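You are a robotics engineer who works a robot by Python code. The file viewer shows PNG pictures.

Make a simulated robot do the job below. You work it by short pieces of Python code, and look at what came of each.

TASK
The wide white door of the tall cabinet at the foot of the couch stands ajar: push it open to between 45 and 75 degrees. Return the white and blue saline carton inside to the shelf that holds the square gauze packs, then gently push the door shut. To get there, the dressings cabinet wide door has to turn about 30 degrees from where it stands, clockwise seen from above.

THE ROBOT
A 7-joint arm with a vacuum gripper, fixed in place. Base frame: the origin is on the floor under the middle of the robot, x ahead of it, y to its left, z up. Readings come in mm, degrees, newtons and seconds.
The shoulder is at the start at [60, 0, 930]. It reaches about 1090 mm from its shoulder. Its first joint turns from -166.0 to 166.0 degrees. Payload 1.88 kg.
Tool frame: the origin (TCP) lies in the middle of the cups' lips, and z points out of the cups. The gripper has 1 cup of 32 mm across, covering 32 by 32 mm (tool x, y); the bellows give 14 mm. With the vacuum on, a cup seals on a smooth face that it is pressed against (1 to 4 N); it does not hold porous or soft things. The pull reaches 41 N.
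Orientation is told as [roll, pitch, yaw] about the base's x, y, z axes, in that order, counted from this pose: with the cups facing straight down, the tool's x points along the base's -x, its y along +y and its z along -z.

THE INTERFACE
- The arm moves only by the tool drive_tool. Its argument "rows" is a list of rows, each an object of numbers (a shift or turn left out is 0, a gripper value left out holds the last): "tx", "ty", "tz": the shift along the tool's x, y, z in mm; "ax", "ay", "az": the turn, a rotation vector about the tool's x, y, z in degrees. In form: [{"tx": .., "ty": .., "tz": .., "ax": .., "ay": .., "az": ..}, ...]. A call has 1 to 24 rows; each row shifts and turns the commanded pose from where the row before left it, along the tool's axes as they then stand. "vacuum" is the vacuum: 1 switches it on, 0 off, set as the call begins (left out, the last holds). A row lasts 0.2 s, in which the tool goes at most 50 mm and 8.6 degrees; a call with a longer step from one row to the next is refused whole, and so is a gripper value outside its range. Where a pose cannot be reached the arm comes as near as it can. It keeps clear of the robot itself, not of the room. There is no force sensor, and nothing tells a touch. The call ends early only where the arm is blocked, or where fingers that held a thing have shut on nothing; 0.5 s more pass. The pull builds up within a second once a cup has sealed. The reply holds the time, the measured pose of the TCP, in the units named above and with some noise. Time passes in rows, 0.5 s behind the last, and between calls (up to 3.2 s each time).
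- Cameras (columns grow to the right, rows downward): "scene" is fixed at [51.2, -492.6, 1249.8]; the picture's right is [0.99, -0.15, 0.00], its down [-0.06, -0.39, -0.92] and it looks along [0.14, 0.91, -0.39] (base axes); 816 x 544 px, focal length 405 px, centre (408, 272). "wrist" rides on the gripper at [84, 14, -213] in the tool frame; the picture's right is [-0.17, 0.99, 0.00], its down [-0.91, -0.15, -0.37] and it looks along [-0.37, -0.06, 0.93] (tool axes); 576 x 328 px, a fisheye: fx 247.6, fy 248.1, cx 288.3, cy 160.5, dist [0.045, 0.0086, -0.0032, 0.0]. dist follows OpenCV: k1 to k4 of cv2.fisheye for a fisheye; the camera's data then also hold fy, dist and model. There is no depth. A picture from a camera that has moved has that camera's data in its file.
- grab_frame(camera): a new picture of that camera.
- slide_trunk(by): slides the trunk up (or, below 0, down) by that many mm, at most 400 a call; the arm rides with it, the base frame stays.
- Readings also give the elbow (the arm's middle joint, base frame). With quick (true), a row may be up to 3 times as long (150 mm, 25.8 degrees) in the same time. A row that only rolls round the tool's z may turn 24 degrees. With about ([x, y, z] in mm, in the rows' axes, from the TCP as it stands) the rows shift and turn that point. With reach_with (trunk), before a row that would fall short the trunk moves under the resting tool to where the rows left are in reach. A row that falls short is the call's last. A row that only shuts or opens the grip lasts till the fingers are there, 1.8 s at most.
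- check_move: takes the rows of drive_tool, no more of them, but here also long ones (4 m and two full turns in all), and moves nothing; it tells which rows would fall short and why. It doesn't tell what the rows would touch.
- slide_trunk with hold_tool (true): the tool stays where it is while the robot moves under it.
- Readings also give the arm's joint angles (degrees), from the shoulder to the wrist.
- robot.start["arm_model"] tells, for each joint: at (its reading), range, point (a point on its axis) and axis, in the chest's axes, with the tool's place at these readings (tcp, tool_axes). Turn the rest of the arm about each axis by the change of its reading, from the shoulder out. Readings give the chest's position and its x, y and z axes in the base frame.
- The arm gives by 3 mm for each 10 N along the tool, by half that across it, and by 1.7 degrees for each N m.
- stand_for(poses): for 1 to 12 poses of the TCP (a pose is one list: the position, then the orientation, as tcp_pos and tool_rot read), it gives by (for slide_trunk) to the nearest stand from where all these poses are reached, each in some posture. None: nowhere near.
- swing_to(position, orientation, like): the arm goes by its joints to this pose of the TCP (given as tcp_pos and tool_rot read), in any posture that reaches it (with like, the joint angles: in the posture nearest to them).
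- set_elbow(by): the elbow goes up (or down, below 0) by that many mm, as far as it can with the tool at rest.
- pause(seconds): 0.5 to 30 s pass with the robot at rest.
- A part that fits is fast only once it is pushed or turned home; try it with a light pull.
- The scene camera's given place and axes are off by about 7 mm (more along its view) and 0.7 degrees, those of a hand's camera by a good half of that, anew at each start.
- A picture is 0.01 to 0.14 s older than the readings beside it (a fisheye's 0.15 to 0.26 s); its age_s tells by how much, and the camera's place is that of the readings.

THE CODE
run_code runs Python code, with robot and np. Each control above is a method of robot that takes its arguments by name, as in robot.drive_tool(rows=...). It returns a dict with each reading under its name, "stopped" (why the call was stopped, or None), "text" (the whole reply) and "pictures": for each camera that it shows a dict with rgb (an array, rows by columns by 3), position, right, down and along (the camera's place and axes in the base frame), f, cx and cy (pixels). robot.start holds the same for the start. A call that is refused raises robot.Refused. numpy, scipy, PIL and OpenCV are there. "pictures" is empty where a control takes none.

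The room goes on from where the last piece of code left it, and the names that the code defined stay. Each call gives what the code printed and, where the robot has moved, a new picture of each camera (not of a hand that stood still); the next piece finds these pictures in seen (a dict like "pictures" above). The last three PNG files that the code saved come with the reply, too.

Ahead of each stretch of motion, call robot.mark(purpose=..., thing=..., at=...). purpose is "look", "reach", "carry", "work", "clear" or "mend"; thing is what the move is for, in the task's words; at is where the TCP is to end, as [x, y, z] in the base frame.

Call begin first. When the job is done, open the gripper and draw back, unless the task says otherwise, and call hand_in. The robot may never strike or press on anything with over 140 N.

Request:
begin()

```text
The code runs in /workdir/runs/start0.
t: 0.0
tcp_pos: [186.4, 439.4, 984.2]
tool_rot: [0.0, -0.1, 0.0]
joint angles: [-74.0, -0.5, 11.3, 88.8, -29.2, 96.4, 44.8]
elbow: [82.1, 72.7, 1315.4]
trunk travel left (down, up): [-373.0, 217.0]
chest position: [-0.3, 0.6, 930.3]
chest axes: [[1.0, -0.0002, 0.0002], [0.0002, 1.0, -0.001], [-0.0002, 0.001, 1.0]]
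at 0 s; pictures: scene, wrist
```

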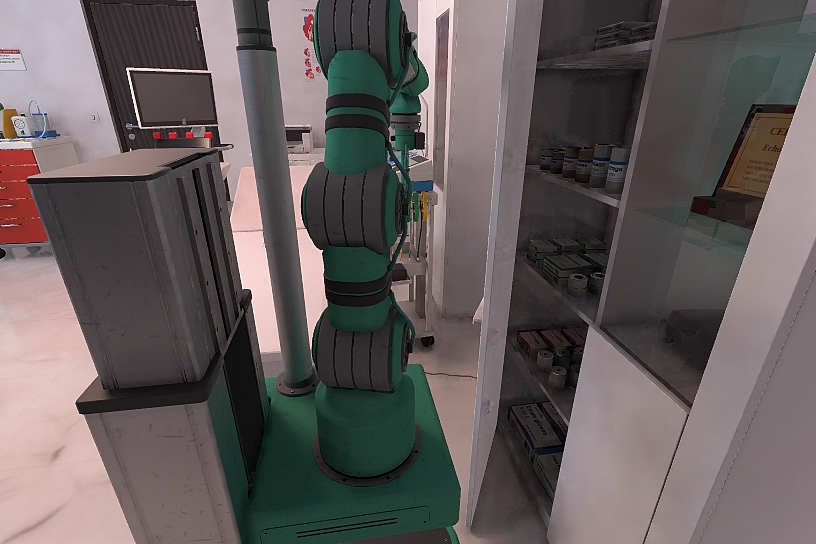

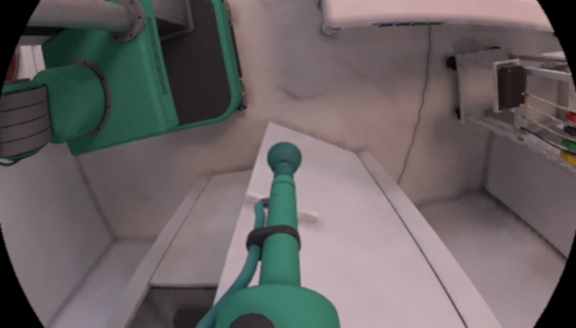

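```python
import json
from PIL import Image
s=robot.start
for k,v in s.items():
    if k!='pictures': print(k, v)
for c,p in s['pictures'].items():
    print(c,{k:v for k,v in p.items() if k!='rgb'})
Image.fromarray(s['pictures']['scene']['rgb']).crop((400,0,816,544)).resize((1040,1360),Image.LANCZOS).save('a.png')
Image.fromarray(s['pictures']['wrist']['rgb']).resize((1440,820),Image.LANCZOS).save('b.png')
```

```text
stopped None
text t: 0.0
tcp_pos: [186.4, 439.4, 984.2]
tool_rot: [0.0, -0.1, 0.0]
joint angles: [-74.0, -0.5, 11.3, 88.8, -29.2, 96.4, 44.8]
elbow: [82.1, 72.7, 1315.4]
trunk travel left (down, up): [-373.0, 217.0]
chest position: [-0.3, 0.6, 930.3]
chest axes: [[1.0, -0.0002, 0.0002], [0.0002, 1.0, -0.001], [-0.0002, 0.001, 1.0]]
t 0.0
tcp_pos [186.4, 439.4, 984.2]
tool_rot [0.0, -0.1, 0.0]
joint angles [-74.0, -0.5, 11.3, 88.8, -29.2, 96.4, 44.8]
elbow [82.1, 72.7, 1315.4]
trunk travel left (down, up) [-373.0, 217.0]
chest position [-0.3, 0.6, 930.3]
chest axes [[1.0, -0.0002, 0.0002], [0.0002, 1.0, -0.001], [-0.0002, 0.001, 1.0]]
arm_model {'at': [-73.97, -0.53, 11.27, 88.84, -29.22, 96.41, 44.76], 'range': [[-164.0, 164.0], [-84.0, 118.0], [-26.0, 95.0], [2.0, 147.0], [-164.0, 164.0], [-164.0, 164.0], [-172.0, 172.0]], 'point': [[60.2, -0.8, -172.4], [60.2, -0.9, 0.6], [59.7, -2.9, 198.8], [80.7, 69.7, 386.3], [115.8, 192.0, 405.1], [186.6, 438.6, 362.0], [186.6, 438.6, 292.0]], 'axis': [[-0.0002, 0.001, -1.0], [-0.9611, 0.2761, 0.0005], [-0.9611, 0.2761, 0.0005], [-0.9611, 0.2761, 0.0005], [0.2722, 0.9479, -0.1654], [-0.6097, 0.6156, -0.4993], [-0.0003, 0.0011, -1.0]], 'slides': [False, False, False, False, False, False, False], 'tcp': [186.6, 438.9, 56.0], 'tool_axes': [[-1.0, 0.0003, 0.0003], [0.0003, 1.0, 0.0011], [-0.0003, 0.0011, -1.0]]}
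scene {'position': array([  51.2, -492.6, 1249.8]), 'right': array([ 0.9886, -0.1505,  0.    ]), 'down': array([-0.0592, -0.3887, -0.9195]), 'along': array([ 0.1384,  0.909 , -0.3931]), 'f': 404.9, 'cx': 408.0, 'cy': 272.0, 'age_s': 0.078}
wrist {'position': array([ 103. ,  454.8, 1198.1]), 'right': array([ 1.656e-01,  9.862e-01, -7.000e-04]), 'down': array([ 0.9146, -0.1534,  0.374 ]), 'along': array([ 0.3687, -0.0625, -0.9275]), 'f': 247.6, 'cx': 288.3, 'cy': 160.5, 'fy': 248.1, 'dist': array([ 0.045 ,  0.0086, -0.0032,  0.    ]), 'model': 'fisheye', 'age_s': 0.229}
at 0 s; pictures: a.png, b.png
```

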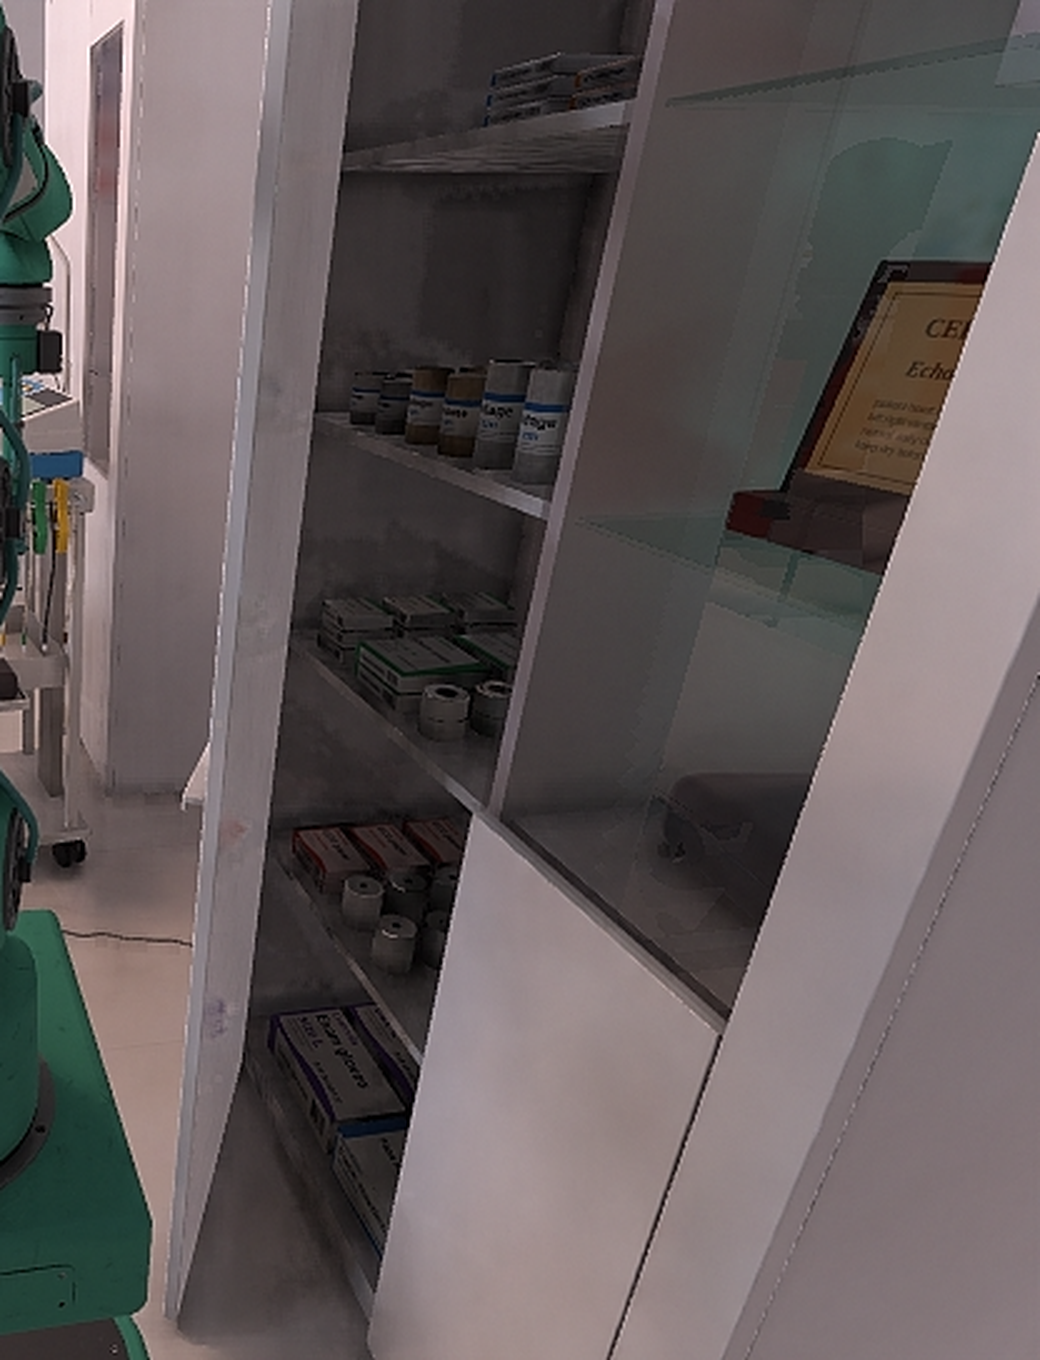

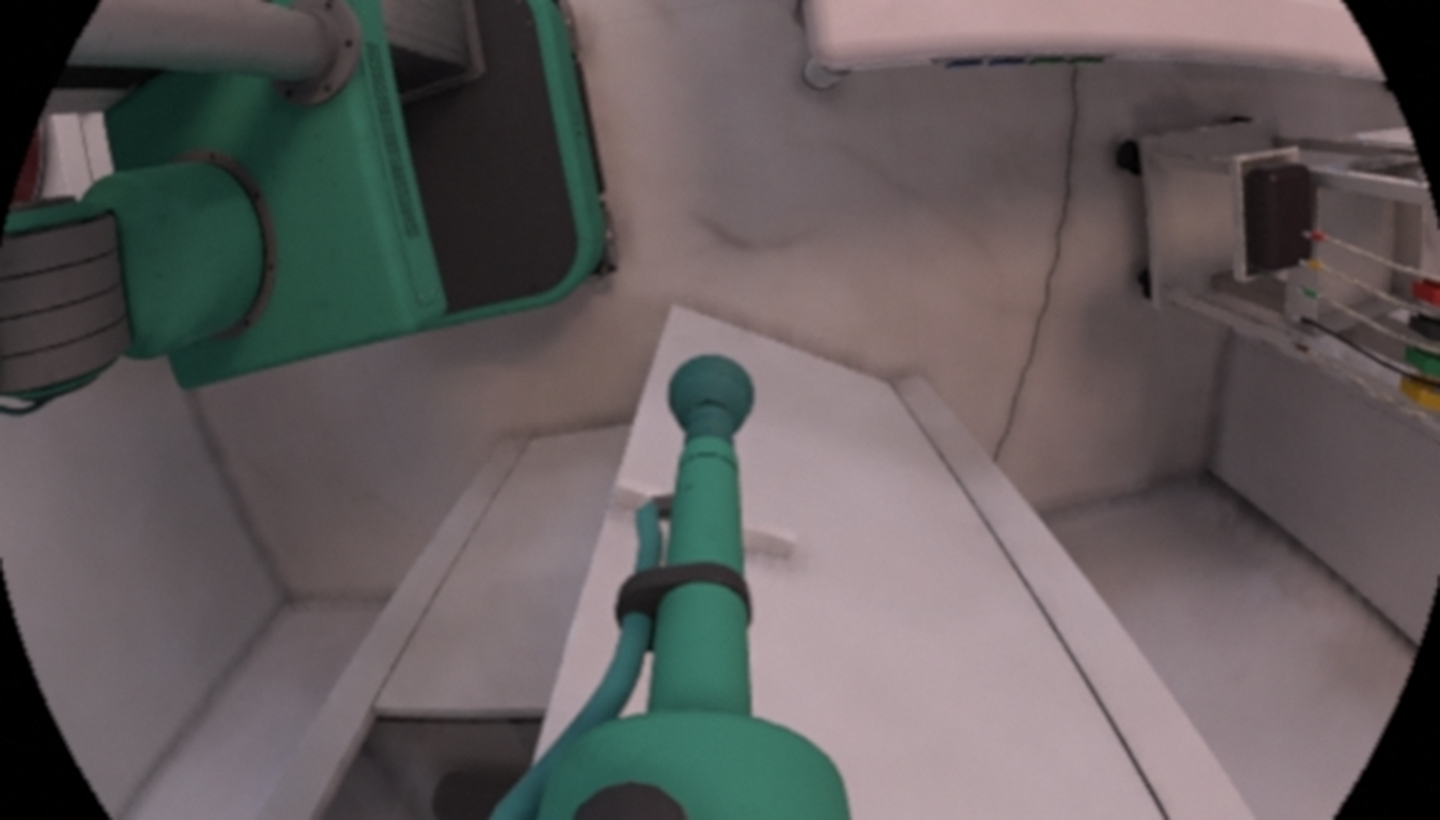

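```python
import cv2
from scipy.spatial.transform import Rotation as Rot
from PIL import ImageDraw
np.set_printoptions(precision=1,suppress=True)
def ray(p,u,v):
    if p.get('model')=='fisheye':
        x=(u-p['cx'])/p['f'];y=(v-p['cy'])/p['fy'];td=np.hypot(x,y);k=p['dist'];t=td
        for _ in range(30): t=td/(1+k[0]*t**2+k[1]*t**4+k[2]*t**6+k[3]*t**8)
        d=np.array([x/td*np.sin(t),y/td*np.sin(t),np.cos(t)]) if td>1e-9 else np.array([0,0,1.])
    else:
        d=np.array([(u-p['cx'])/p['f'],(v-p['cy'])/p['f'],1.])
    w=d[0]*np.array(p['right'])+d[1]*np.array(p['down'])+d[2]*np.array(p['along'])
    return np.array(p['position'],float),w/np.linalg.norm(w)
def proj(p,X):
    X=np.array(X,float)-p['position'];d=np.array([X@p['right'],X@p['down'],X@p['along']])
    if p.get('model')=='fisheye':
        r=np.hypot(d[0],d[1]);t=np.arctan2(r,d[2]);k=p['dist'];td=t*(1+k[0]*t**2+k[1]*t**4+k[2]*t**6)
        return np.array([p['cx']+p['f']*td*d[0]/r,p['cy']+p['fy']*td*d[1]/r])
    return np.array([p['cx']+p['f']*d[0]/d[2],p['cy']+p['f']*d[1]/d[2]])
def hit(p,u,v,ax,val):
    o,d=ray(p,u,v);return o+d*(val-o[ax])/d[ax]
def tri(obs):
    A=np.zeros((3,3));b=np.zeros(3);R=[ray(*o) for o in obs]
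    for o,d in R:
        M=np.eye(3)-np.outer(d,d);A+=M;b+=M@o
    X=np.linalg.solve(A,b);return X,[round(float(np.linalg.norm(np.cross(X-o,d))),1) for o,d in R]
def avg(cam,n=6):
    ps=[robot.grab_frame(camera=cam)['pictures'][cam] for _ in range(n)]
    p=dict(ps[-1]);p['rgb']=np.mean([q['rgb'].astype(float) for q in ps],0);return p
def crop(p,box,sc,name,gamma=1.,grid=20):
    im=(255*(np.clip(p['rgb'],0,255)/255.)**gamma).astype(np.uint8)
    im=Image.fromarray(im).crop(box).resize((int((box[2]-box[0])*sc),int((box[3]-box[1])*sc)),Image.BICUBIC)
    d=ImageDraw.Draw(im)
    if grid:
        for u in range(-(-box[0]//grid)*grid,box[2],grid):
            x=(u+.5-box[0])*sc;d.line([x,0,x,8],fill='yellow');d.text((x+2,8),str(u),fill='yellow')
        for v in range(-(-box[1]//grid)*grid,box[3],grid):
            y=(v+.5-box[1])*sc;d.line([0,y,8,y],fill='yellow');d.text((10,y-4),str(v),fill='yellow')
    im.save(name);return im
S0=avg('scene',3);W0=avg('wrist',3)
print('door foot free, wrist',hit(W0,673/2.5,305/2.5,2,0), 'scene',hit(S0,400+165/2.5,1317/2.5,2,0))
print(tri([(W0,673/2.5-.5,305/2.5-.5),(S0,400+165/2.5-.5,1317/2.5-.5)]))
for n,(u,v) in dict(hinge=(890,383),cabL=(918,375),cabR=(503,440),cabR2=(530,438),mid=(630,426)).items():
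    print(n,hit(W0,u/2.5-.5,v/2.5-.5,2,0),hit(W0,u/2.5-.5,v/2.5-.5,2,30))
print('low door top right',tri([(W0,375/2.5-.5,712/2.5-.5),(S0,400+718/2.5-.5,1035/2.5-.5)]))
print('handle',tri([(W0,615/2.5-.5,487/2.5-.5),(S0,400+184/2.5-.5,797/2.5-.5)]))
crop(S0,(490,0,690,260),5,'a.png',.6)
crop(S0,(460,220,660,544),4,'b.png',.6)
print(robot.grab_frame(camera='scene')['text'])
```

```text
door foot free, wrist [361.4 314.8   0. ] scene [363.4 334.2   0. ]
(array([353.5, 316.2,  29.6]), [1.4, 1.4])
hinge [594.2 730.2   0. ] [581.9 723.3  30. ]
cabL [586.1 792.5   0. ] [574. 784.  30.]
cabR [ 587.2 -121.2    0. ] [ 575.1 -106.8   30. ]
cabR2 [592.3 -56.7   0. ] [580.1 -43.9  30. ]
mid [600.  171.5   0. ] [587.6 178.6  30. ]
low door top right (array([590.6, -40.9, 769. ]), [1.5, 1.5])
handle (array([334.5, 327.4, 763.5]), [0.2, 0.2])
taken
at 0 s; pictures: a.png, b.png
```

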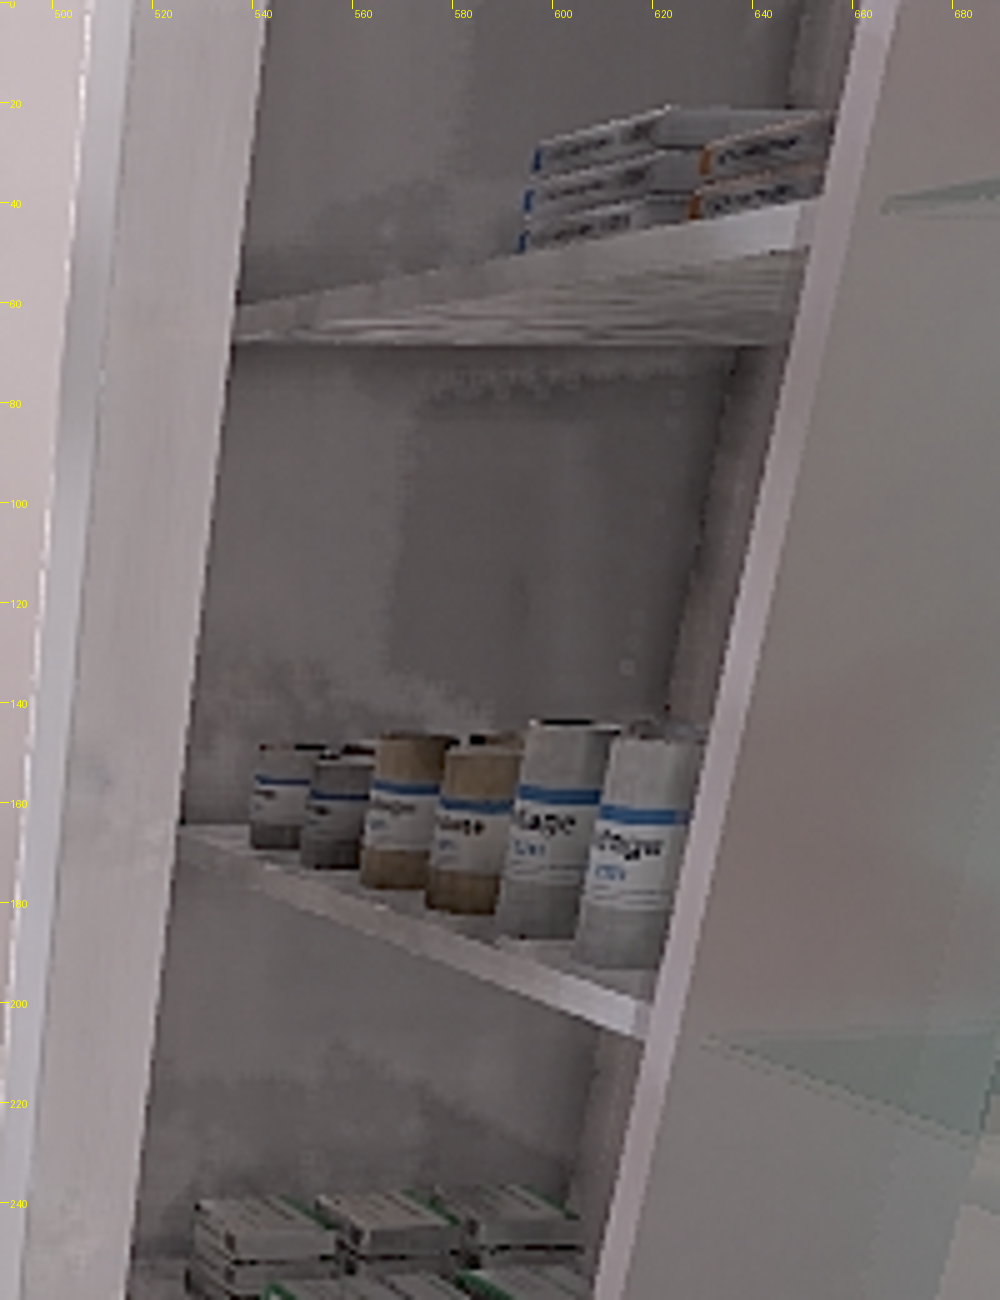

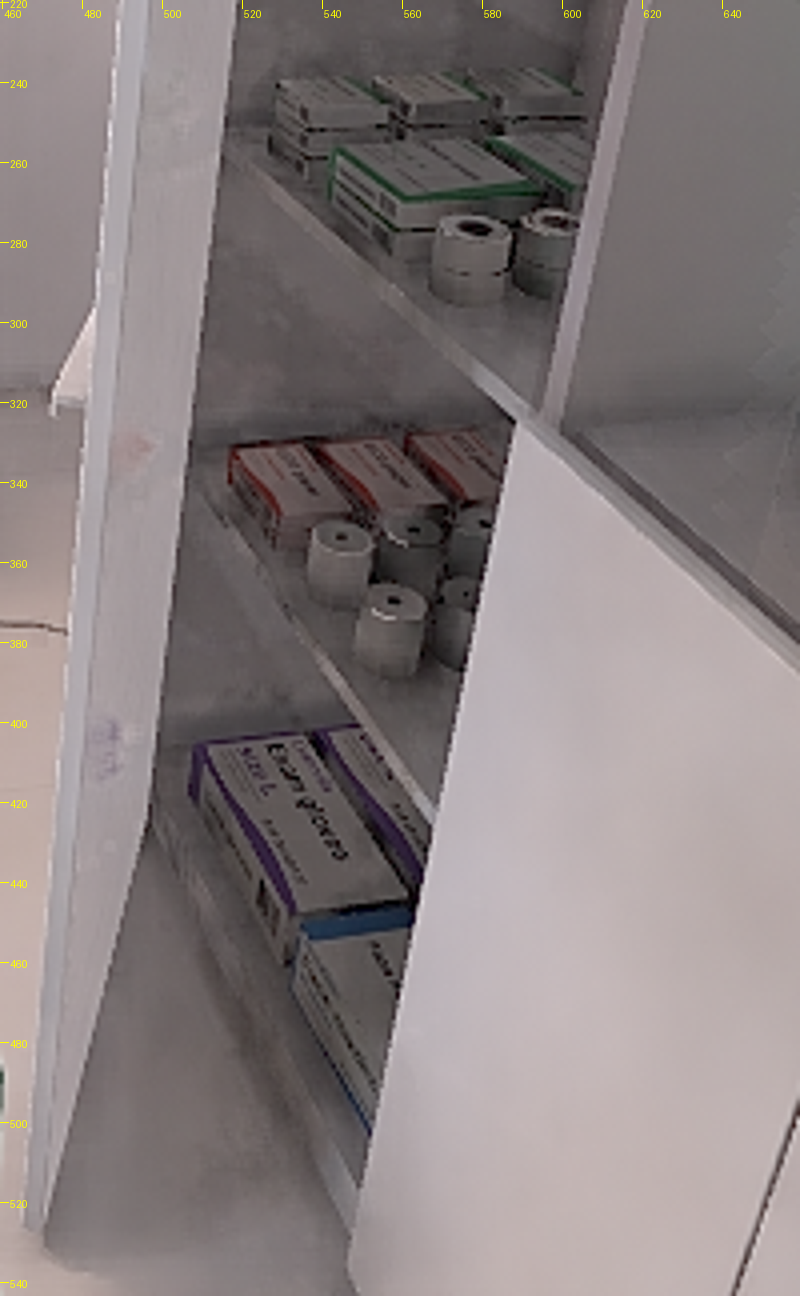

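```python
pts={'top shelf R top':(490+800/5,205/5),'top shelf R bot':(490+795/5,250/5),'top L top':(490+240/5,303/5),'top L bot':(490+232/5,342/5),
'band L top':(490+182/5,823/5),'band R top':(490+640/5,1003/5),'band R bot':(490+635/5,1035/5),
'gauze L':(460+226/4,220+143/4),'gauze R':(460+520/4,220+408/4),'ecg R':(460+437/4,220+808/4),'bottom':(460+358/4,220+1200/4)}
for n,(u,v) in pts.items(): print(n,hit(S0,u-.5,v-.5,0,610),hit(S0,u-.5,v-.5,0,630), hit(S0,u-.5,v-.5,1,720))
for n,(u,v) in {'lowdoor TL':(460+517/4,220+421/4),'lowdoor BL':(460+350/4,220+1265/4),'div L':(490+643/5,1060/5),'div R':(490+668/5,1060/5),'div L top':(490+857/5,0),'div R top':(490+897/5,0)}.items(): print(n,hit(S0,u-.5,v-.5,0,590),hit(S0,u-.5,v-.5,0,608))
print('back corner',hit(S0,490+738/5,347/5,1,720))
am=s['arm_model'];Q0=np.array(am['at']);PT=np.array(am['point']);AX=np.array(am['axis']);AX/=np.linalg.norm(AX,axis=1)[:,None];RG=np.array(am['range'])
def fk(q,cz=930.3):
    R=np.eye(3);t=np.zeros(3);P=[]
    for i in range(7):
        P.append(R@PT[i]+t)
        Ri=Rot.from_rotvec(AX[i]*np.radians(q[i]-Q0[i])).as_matrix()
        t=t+R@(PT[i]-Ri@PT[i]);R=R@Ri
    c=np.array([0,0,cz])
    return R@np.array(am['tcp'])+t+c,R@np.array(am['tool_axes']).T,np.array(P)+c
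R0=np.diag([-1.,1,-1])
def rpy2R(r): return Rot.from_euler('xyz',r,degrees=True).as_matrix()@R0
def R2rpy(R): return Rot.from_matrix(R@R0.T).as_euler('xyz',degrees=True)
print(fk(Q0))
crop(S0,(200,0,520,300),4,'a.png',.7)
crop(W0,(0,0,576,328),2.5,'b.png',.8)
```

```text
top shelf R top [ 610.   271.3 1347.1] [ 630.   298.6 1350.6] [ 938.3  720.  1404.2]
top shelf R bot [ 610.   268.9 1332.5] [ 630.   296.2 1335.4] [ 941.   720.  1381.5]
top L top [ 610.   732.2 1351.2] [ 630.   776.  1354.8] [ 604.4  720.  1350.2]
top L bot [ 610.   737.  1331.7] [ 630.   781.1 1334.6] [ 602.3  720.  1330.5]
band L top [ 610.   732.  1062.6] [ 630.   775.9 1055.9] [ 604.5  720.  1064.5]
band R top [ 610.   269.  1055.3] [ 630.   296.3 1048.4] [940.9 720.  940.2]
band R bot [ 610.  268. 1042.] [ 630.   295.3 1034.5] [942.  720.  918.5]
gauze L [610.  729.8 759.3] [630.  773.5 741.8] [605.5 720.  763.3]
gauze R [610.  280.  757.9] [630.  307.6 740.3] [928.3 720.  477.8]
ecg R [610.  282.1 445.6] [630.  309.9 416.8] [925.8 720.   -9. ]
bottom [610.  282.1  54.4] [630.  309.8  11.6] [ 925.8  720.  -621.3]
lowdoor TL [590.  252.6 766.7] [608.  277.5 750.5]
lowdoor BL [590.  248.5  32.8] [608.  273.3  -7.8]
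div L [ 590.   232.9 1041.1] [ 608.   257.1 1034.1]
div R [ 590.   218.2 1044.9] [ 608.   242.  1038.1]
div L top [ 590.   236.4 1402.6] [ 608.   260.7 1407.8]
div R top [ 590.  217. 1399.] [ 608.   240.7 1404. ]
back corner [ 919.   720.  1329.6]
(array([186.6, 438.9, 986.3]), array([[-1.,  0., -0.],
       [ 0.,  1.,  0.],
       [ 0.,  0., -1.]]), array([[  60.2,   -0.8,  757.9],
       [  60.2,   -0.9,  930.9],
       [  59.7,   -2.9, 1129.1],
       [  80.7,   69.7, 1316.6],
       [ 115.8,  192. , 1335.4],
       [ 186.6,  438.6, 1292.3],
       [ 186.6,  438.6, 1222.3]]))
at 0 s; pictures: a.png, b.png
```

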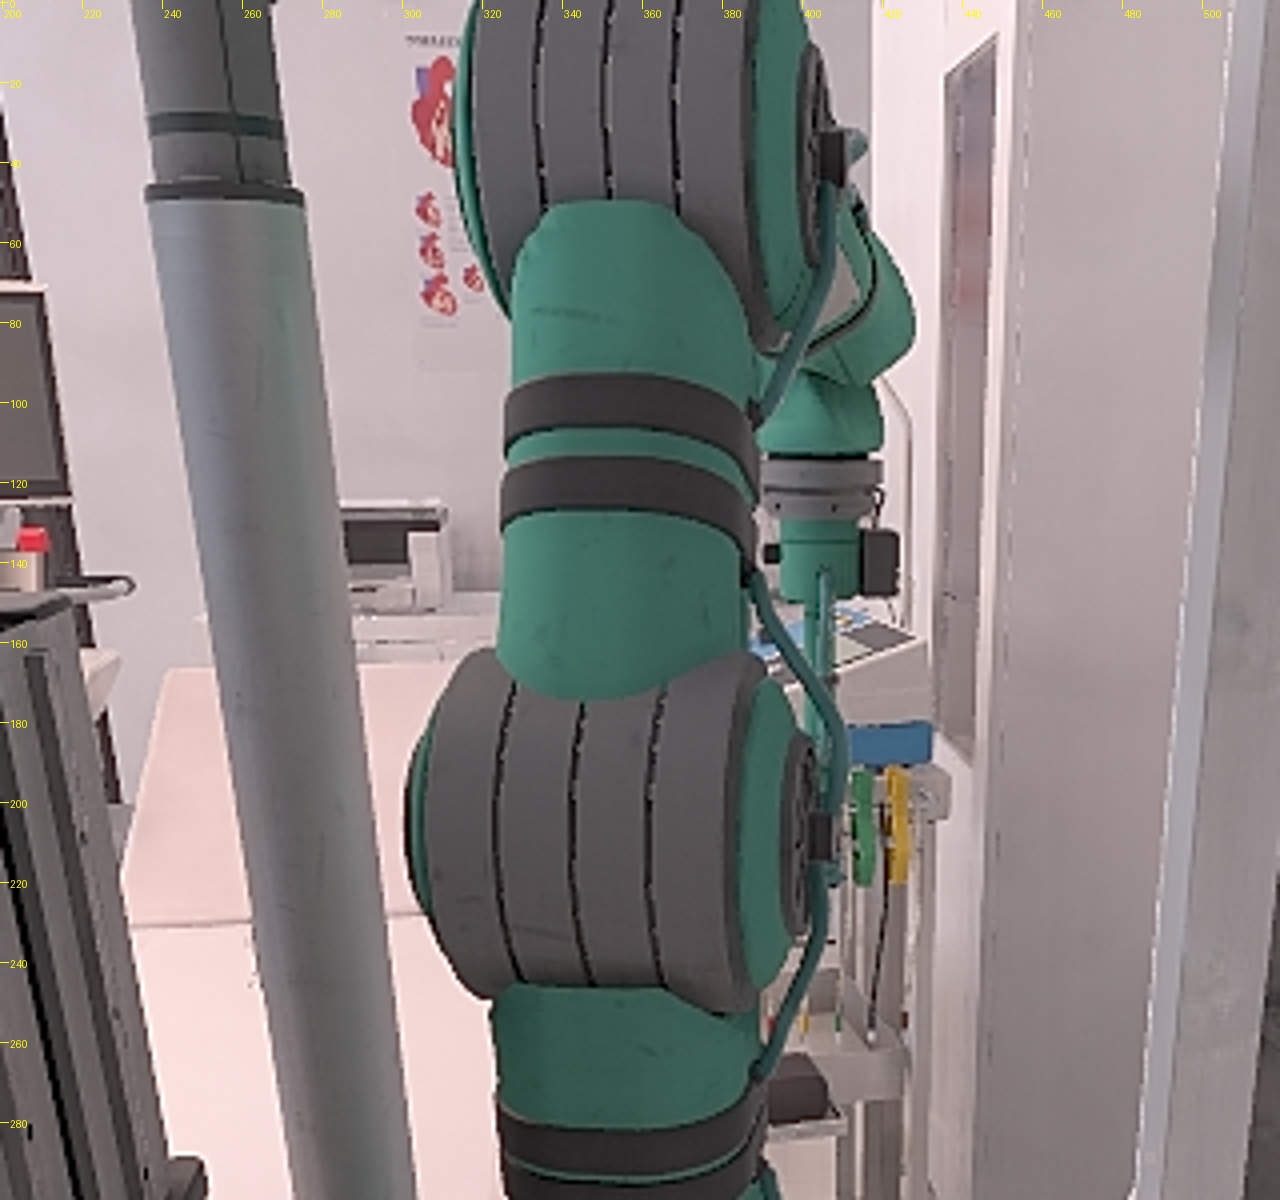

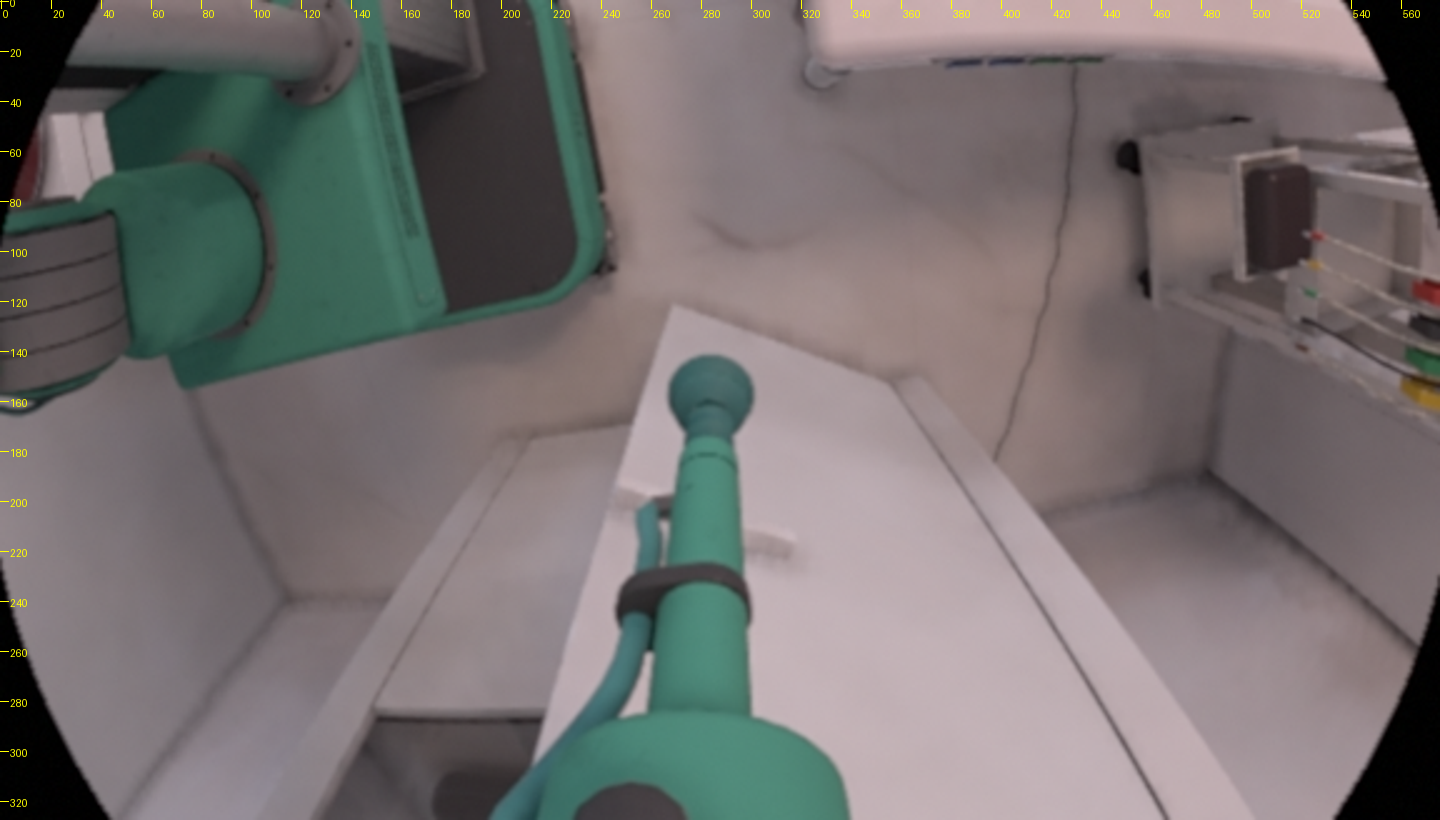

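```python
from scipy.interpolate import CubicSpline, PchipInterpolator
from scipy.spatial.transform import RotationSpline
cur=dict(s)
def Rt(az,dn,roll=0):
    a,d=np.radians([az,dn]);z=np.array([np.cos(a)*np.cos(d),np.sin(a)*np.cos(d),-np.sin(d)]);x=np.array([-np.sin(a),np.cos(a),0])
    return np.c_[x,np.cross(z,x),z]@Rot.from_euler('z',roll,degrees=True).as_matrix()
def ik(p,R,q,cz):
    q=np.array(q,float)
    for it in range(60):
        p0,Rr,_=fk(q,cz);e=np.r_[p-p0,300*Rot.from_matrix(R@Rr.T).as_rotvec()]
        if np.linalg.norm(e)<.3:break
        J=np.zeros((6,7))
        for i in range(7):
            d=q.copy();d[i]+=.01;p1,R1,_=fk(d,cz);J[:,i]=np.r_[p1-p0,300*Rot.from_matrix(R1@Rr.T).as_rotvec()]/.01
        dq=J.T@np.linalg.solve(J@J.T+.01*np.eye(6),e);dq*=min(1,10/np.abs(dq).max());q=np.clip(q+dq,RG[:,0],RG[:,1])
    return q,np.linalg.norm(e)
H=np.array([587.,725.]);DW=472
def boxd(X,lo,hi):
    d=np.maximum(np.array(lo)-X,X-np.array(hi));return np.linalg.norm(np.maximum(d,0))+min(d.max(),0)
def dframe(a):
    a=np.radians(a);return np.array([-np.sin(a),-np.cos(a)]),np.array([np.cos(a),-np.sin(a)])
SH=[55,447,760,1058,1350,1645]
def obst(X,ang):
    u,n=dframe(ang);L=np.array([(X[:2]-H)@u,(X[:2]-H)@n,X[2]])
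    o={'door':boxd(L,[0,0,30],[DW,18,2000]),'handle':boxd(L,[270,-25,750],[DW,0,775]),'right':boxd(X,[590,-120,0],[940,258,2000]),'left':boxd(X,[590,725,0],[940,790,2000]),'back':boxd(X,[920,0,0],[940,790,2000])}
    for z in SH:o['sh%d'%z]=boxd(X,[608,258,z-18],[920,725,z])
    return o
def spheres(q,cz):
    p,R,P=fk(q,cz);S=[]
    for n,l,r in [('cup',[0,0,-10],16),('tube',[0,0,-40],12),('tube',[0,-5,-70],18),('tube',[0,-5,-105],18),('body',[0,0,-150],30),('valve',[-32,0,-150],24),('flange',[0,0,-195],40),('cam',[84,14,-222],32),('w7',[0,0,-240],48),('wrist',[0,0,-306],85)]:S.append((n,p+R@np.array(l,float),r))
    for t in(.33,.66):S.append(('fore',P[4]*(1-t)+P[5]*t,55))
    S+=[('fore',P[4],60),('elbow',P[3],85),('j3',P[2],85)]
    return S
def sim(poses,ang,every=1,q=None,cz=None,skip=()):
    q=np.array(cur['joint angles'] if q is None else q);cz=cur['chest position'][2] if cz is None else cz
    for i,(p,R) in enumerate(poses):
        q,e=ik(p,R,q,cz);a=ang[i] if hasattr(ang,'__len__') else ang
        c=sorted((round(d-r),n,k) for n,X,r in spheres(q,cz) if n not in skip for k,d in obst(X,a).items())
        if i%every==0 or i==len(poses)-1:print(i,p.round(),q.round(),'err%.0f'%e,c[:2])
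    return q
def rows_for(poses,vac=None,start=None):
    p,R=(np.array(cur['tcp_pos']),rpy2R(cur['tool_rot'])) if start is None else start;rows=[]
    for p1,R1 in poses:
        t=R.T@(p1-p);a=Rot.from_matrix(R.T@R1).as_rotvec(degrees=True)
        rows.append({k:round(float(v),3) for k,v in zip(['tx','ty','tz','ax','ay','az'],np.r_[t,a])});p,R=p1,R1
    return rows
def steps(rows): return max(np.linalg.norm([r['tx'],r['ty'],r['tz']]) for r in rows),max(np.linalg.norm([r['ax'],r['ay'],r['az']]) for r in rows)
def ease(n,a=.2,b=.25):
    t=(np.arange(n)+.5)/n;v=np.minimum(1,np.minimum(t/a,(1-t)/b));return np.cumsum(v)/v.sum()
def path(way,n,a=.2,b=.25,start=None):
    way=[(np.array(cur['tcp_pos']),rpy2R(cur['tool_rot'])) if start is None else start]+[(np.array(p,float),R) for p,R in way]
    d=[0]+[max(np.linalg.norm(way[i+1][0]-way[i][0])/50,np.degrees(Rot.from_matrix(way[i][1].T@way[i+1][1]).magnitude())/8.6) for i in range(len(way)-1)]
    T=np.cumsum(d)/sum(d);T[-1]=1;cs=CubicSpline(T,[w[0] for w in way],bc_type='natural');rs=RotationSpline(T,Rot.from_matrix([w[1] for w in way]))
    return [(cs(t),rs(min(t,1)).as_matrix()) for t in ease(n,a,b)]
print(R2rpy(Rt(90,90)),R2rpy(Rt(95,20)))
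P1=path([([215,315,995],Rt(90,72)),([320,240,1040],Rt(92,48)),([415,265,1085],Rt(95,28)),([432,330,1100],Rt(96,20))],16)
sim(P1,30);r=rows_for(P1);print(steps(r));print(robot.check_move(rows=r)['text'])
```

```text
[ 0.  0. -0.] [70.  0.  5.]
0 [187. 433. 984.] [-74.  -2.  12.  90. -28.  95.  45.] err0 [(114, 'wrist', 'door'), (136, 'fore', 'door')]
1 [189. 416. 985.] [-72.  -7.  13.  95. -26.  91.  45.] err0 [(97, 'wrist', 'door'), (134, 'fore', 'door')]
2 [193. 386. 986.] [-69. -14.  14. 101. -23.  86.  44.] err0 [(77, 'wrist', 'door'), (112, 'valve', 'door')]
3 [201. 350. 989.] [-64. -22.  14. 108. -18.  82.  39.] err0 [(69, 'wrist', 'door'), (95, 'valve', 'door')]
4 [214. 318. 994.] [-56. -29.  14. 114. -12.  79.  31.] err0 [(80, 'wrist', 'door'), (90, 'valve', 'door')]
5 [ 233.  290. 1003.] [-44. -34.  14. 118.  -5.  79.  17.] err0 [(97, 'valve', 'door'), (103, 'wrist', 'door')]
6 [ 259.  267. 1014.] [-30. -36.  14. 119.   4.  82.  -1.] err0 [(91, 'cup', 'door'), (103, 'tube', 'door')]
7 [ 289.  250. 1027.] [-17. -34.  15. 118.  10.  87. -18.] err0 [(79, 'cup', 'door'), (97, 'tube', 'door')]
8 [ 323.  239. 1041.] [ -7. -30.  16. 116.  16.  93. -32.] err0 [(70, 'cup', 'door'), (92, 'tube', 'door')]
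9 [ 358.  237. 1057.] [ -1. -24.  17. 112.  20.  99. -42.] err0 [(62, 'cup', 'door'), (89, 'tube', 'door')]
10 [ 389.  244. 1071.] [  1. -19.  17. 109.  24. 102. -49.] err0 [(59, 'cup', 'door'), (88, 'tube', 'door')]
11 [ 413.  262. 1084.] [  1. -15.  18. 106.  29. 103. -52.] err0 [(56, 'cup', 'door'), (69, 'wrist', 'right')]
12 [ 425.  288. 1092.] [ -2. -12.  19. 104.  34. 102. -52.] err0 [(49, 'cup', 'door'), (54, 'wrist', 'right')]
13 [ 429.  311. 1097.] [ -4. -11.  20. 103.  38. 100. -52.] err0 [(42, 'cup', 'door'), (47, 'wrist', 'right')]
14 [ 431.  325. 1099.] [ -6. -11.  20. 103.  40.  99. -51.] err0 [(37, 'cup', 'door'), (44, 'wrist', 'right')]
15 [ 432.  330. 1100.] [ -6. -10.  20. 103.  41.  99. -51.] err0 [(35, 'cup', 'door'), (43, 'wrist', 'right')]
(np.float64(38.014283368228845), np.float64(6.843241118066789))
every row is in reach
at 0 s; pictures: scene, wrist
```

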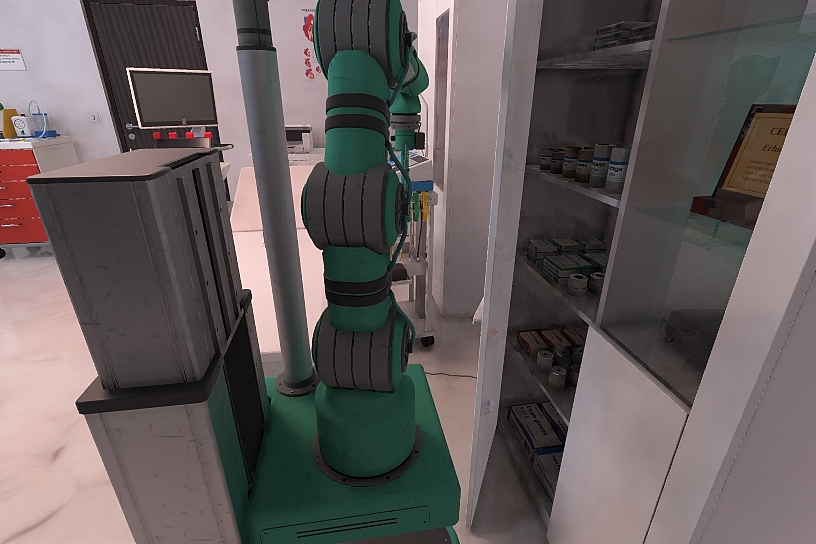

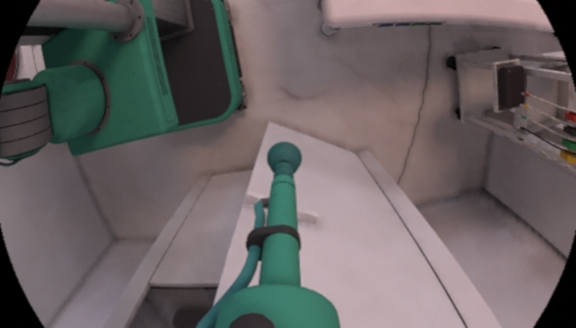

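```python
LOG=[]
def go(poses,vac=None,**kw):
    global cur
    rows=rows_for(poses)
    if vac is not None: kw['vacuum']=vac
    cur=robot.drive_tool(rows=rows,**kw);LOG.append(cur);print(cur['text']);print('stopped',cur['stopped'],'target',poses[-1][0],R2rpy(poses[-1][1]));return cur
P1=path([([217,315,995],Rt(90,72)),([320,245,1040],Rt(92,48)),([408,270,1085],Rt(94,28)),([424,337,1100],Rt(95,20))],15)
robot.mark(purpose='reach',thing='wide white door of the tall cabinet',at=[424,337,1100])
go(P1)
S1=avg('scene',2);W1=avg('wrist',3)
crop(W1,(0,0,576,328),2.5,'b.png',.7)
```

```text
t: 4.5
tcp_pos: [423.3, 336.8, 1100.6]
tool_rot: [69.6, 0.2, 5.0]
joint angles: [-7.4, -12.6, 20.5, 104.2, 42.6, 96.5, -49.3]
elbow: [81.7, 4.1, 1315.6]
joints allow a turn about the tool's z of: [220.0, -120.0]
trunk travel left (down, up): [-373.0, 217.0]
chest position: [-0.0, 0.1, 930.3]
chest axes: [[1.0, 0.0, -0.0001], [0.0, 1.0, -0.0005], [0.0001, 0.0005, 1.0]]
stopped None target [ 424.  337. 1100.] [70.  0.  5.]
at 4 s; pictures: scene, wrist, b.png
```

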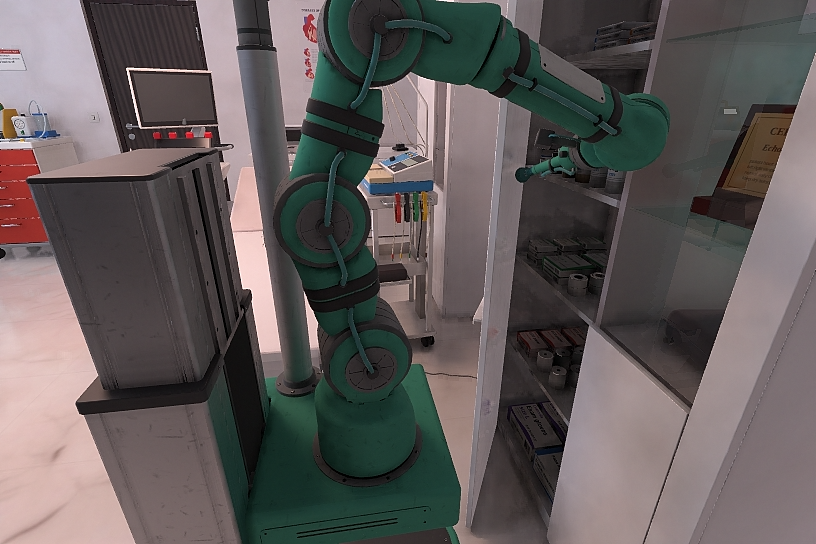

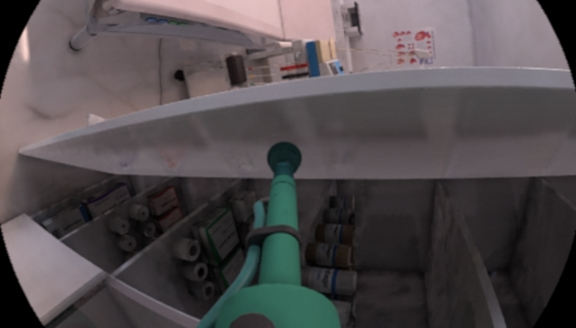

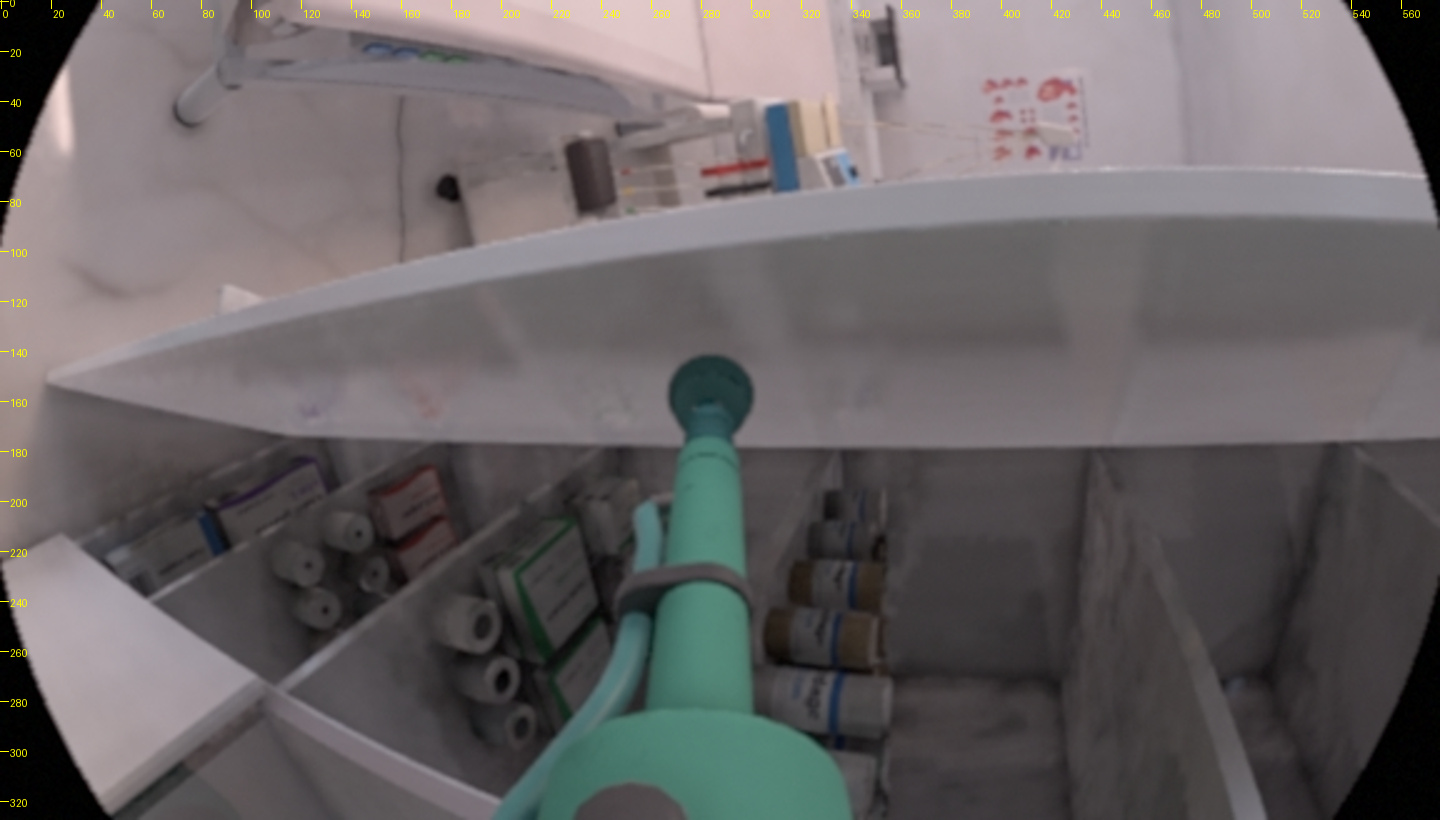

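```python
def vline(obs):
    A=np.zeros((2,2));b=np.zeros(2);L=[]
    for p,u,v in obs:
        o,d=ray(p,u,v);d=d[:2]/np.linalg.norm(d[:2]);n=np.array([-d[1],d[0]]);A+=np.outer(n,n);b+=n*(n@o[:2]);L.append((n,o[:2]))
    X=np.linalg.solve(A,b);return X,np.array([n@(X-o) for n,o in L])
w=lambda p,u,v:(p,u/2.5-.5,v/2.5-.5)
print('cup in scene',proj(S1,cur['tcp_pos']),'wrist',(proj(W1,cur['tcp_pos'])+.5)*2.5)
print('outer',vline([w(W1,720,204),w(W1,1100,169),w(W1,400,262),(S0,490+45/5-.5,570/5),w(W0,560,672),w(W0,650,378)]))
print('inner',vline([w(W1,720,254),w(W1,1100,220),w(W1,400,300),(S0,490+88/5-.5,600/5)]))
print('hinge inner',vline([w(W1,900,448),w(W1,400,441),w(W1,1300,441),(S0,490+207/5-.5,600/5)]),hit(*w(W1,900,448),1,718))
print('hinge outer line',hit(*w(W0,1165,815),0,590),hit(*w(W0,1010,560),0,590))
print('low door TL',tri([w(W1,258,679),(S0,460+517/4-.5,220+421/4-.5)]))
print('divider',vline([w(W1,480,790),w(W1,285,690),(S0,490+643/5-.5,1060/5)]), hit(*w(W1,480,790),0,608))
crop(S1,(480,130,600,220),8,'a.png',.7,10)
```

```text
cup in scene [521.9 174.9] wrist [726.3 395.3]
outer (array([353.7, 317.3]), array([ 1. ,  1.1, -1.2, -0.9,  0.4, -0. ]))
inner (array([369., 311.]), array([ 0.9, -0.5, -0.5, -0. ]))
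hinge inner (array([615.8, 744.1]), array([ 0. ,  0.6, -0.5, -0. ])) [ 604.8  718.  1118.9]
hinge outer line [590.  729.1 992.3] [590.  727.2 628.9]
low door TL (array([585.7, 247. , 770.3]), [0.1, 0.1])
divider (array([613.5, 264.2]), array([ 0.6, -0.6,  0. ])) [608.  260.8 965.4]
at 4 s; pictures: a.png
```

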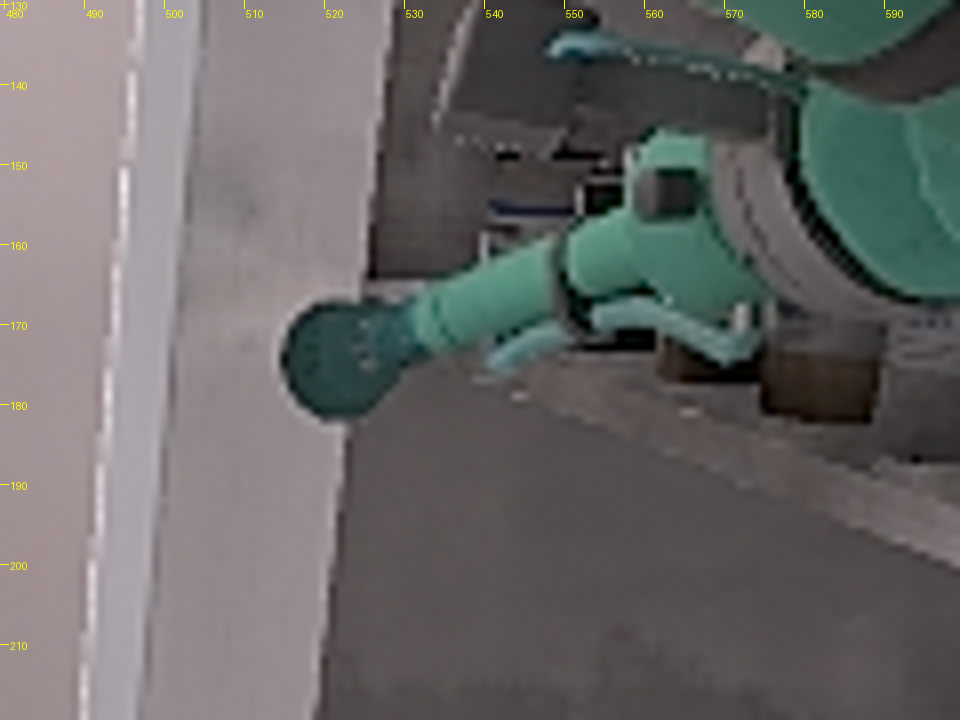

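```python
H=np.array([590.,728.]);DW=474
def dpt(a,r,n,z):
    u,nn=dframe(a);return np.r_[H+u*r+nn*n,z]
e=ease(24,.25,.35)
P2=[(dpt(27.5+32.5*t,423,33.3-3*t,1100),Rt(95+3*t,20)) for t in e]
sim(P2,[max(30,27.5+32.5*t) for t in e],4,skip=('cup',));print(steps(rows_for(P2)),rows_for(P2)[0]);c=robot.check_move(rows=rows_for(P2))['text'];print(c)
if 'every row' in c:
    robot.mark(purpose='work',thing='wide white door: push it open',at=P2[-1][0].round().tolist())
    go(P2)
    S2=avg('scene',2);W2=avg('wrist',3)
    crop(W2,(0,0,576,328),2.5,'b.png',.7)
```

```text
0 [ 423.  338. 1100.] [ -8. -13.  21. 105.  43.  96. -50.] err0 [(42, 'tube', 'door'), (53, 'tube', 'door')]
4 [ 397.  350. 1100.] [-10. -16.  21. 108.  45.  94. -48.] err0 [(26, 'tube', 'door'), (38, 'tube', 'door')]
8 [ 348.  379. 1100.] [-17. -22.  21. 113.  49.  87. -44.] err0 [(29, 'tube', 'door'), (44, 'tube', 'door')]
12 [ 303.  416. 1100.] [-25. -26.  21. 117.  55.  78. -38.] err0 [(32, 'tube', 'door'), (50, 'tube', 'door')]
16 [ 264.  456. 1100.] [-36. -27.  21. 118.  61.  67. -32.] err0 [(34, 'tube', 'door'), (54, 'tube', 'door')]
20 [ 243.  484. 1100.] [-42. -27.  21. 118.  65.  61. -29.] err0 [(35, 'tube', 'door'), (56, 'tube', 'door')]
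23 [ 239.  490. 1100.] [-43. -27.  21. 117.  65.  59. -28.] err0 [(35, 'tube', 'door'), (57, 'tube', 'door')]
(np.float64(14.49354073371997), np.float64(0.4475198319627858)) {'tx': 0.095, 'ty': -0.177, 'tz': 1.245, 'ax': -0.4, 'ay': -0.055, 'az': -0.193}
every row is in reach
t: 9.5
tcp_pos: [238.8, 488.5, 1101.0]
tool_rot: [70.2, -0.1, 8.1]
joint angles: [-42.7, -27.1, 21.4, 117.2, 65.2, 60.4, -28.6]
elbow: [7.3, -49.7, 1308.2]
joints allow a turn about the tool's z of: [200.0, -140.0]
trunk travel left (down, up): [-373.0, 217.0]
chest position: [-0.3, 0.1, 930.3]
chest axes: [[1.0, 0.0, 0.0003], [0.0, 1.0, -0.0005], [-0.0003, 0.0005, 1.0]]
stopped None target [ 238.8  490.3 1100. ] [70.  0.  8.]
at 10 s; pictures: scene, wrist, b.png
```

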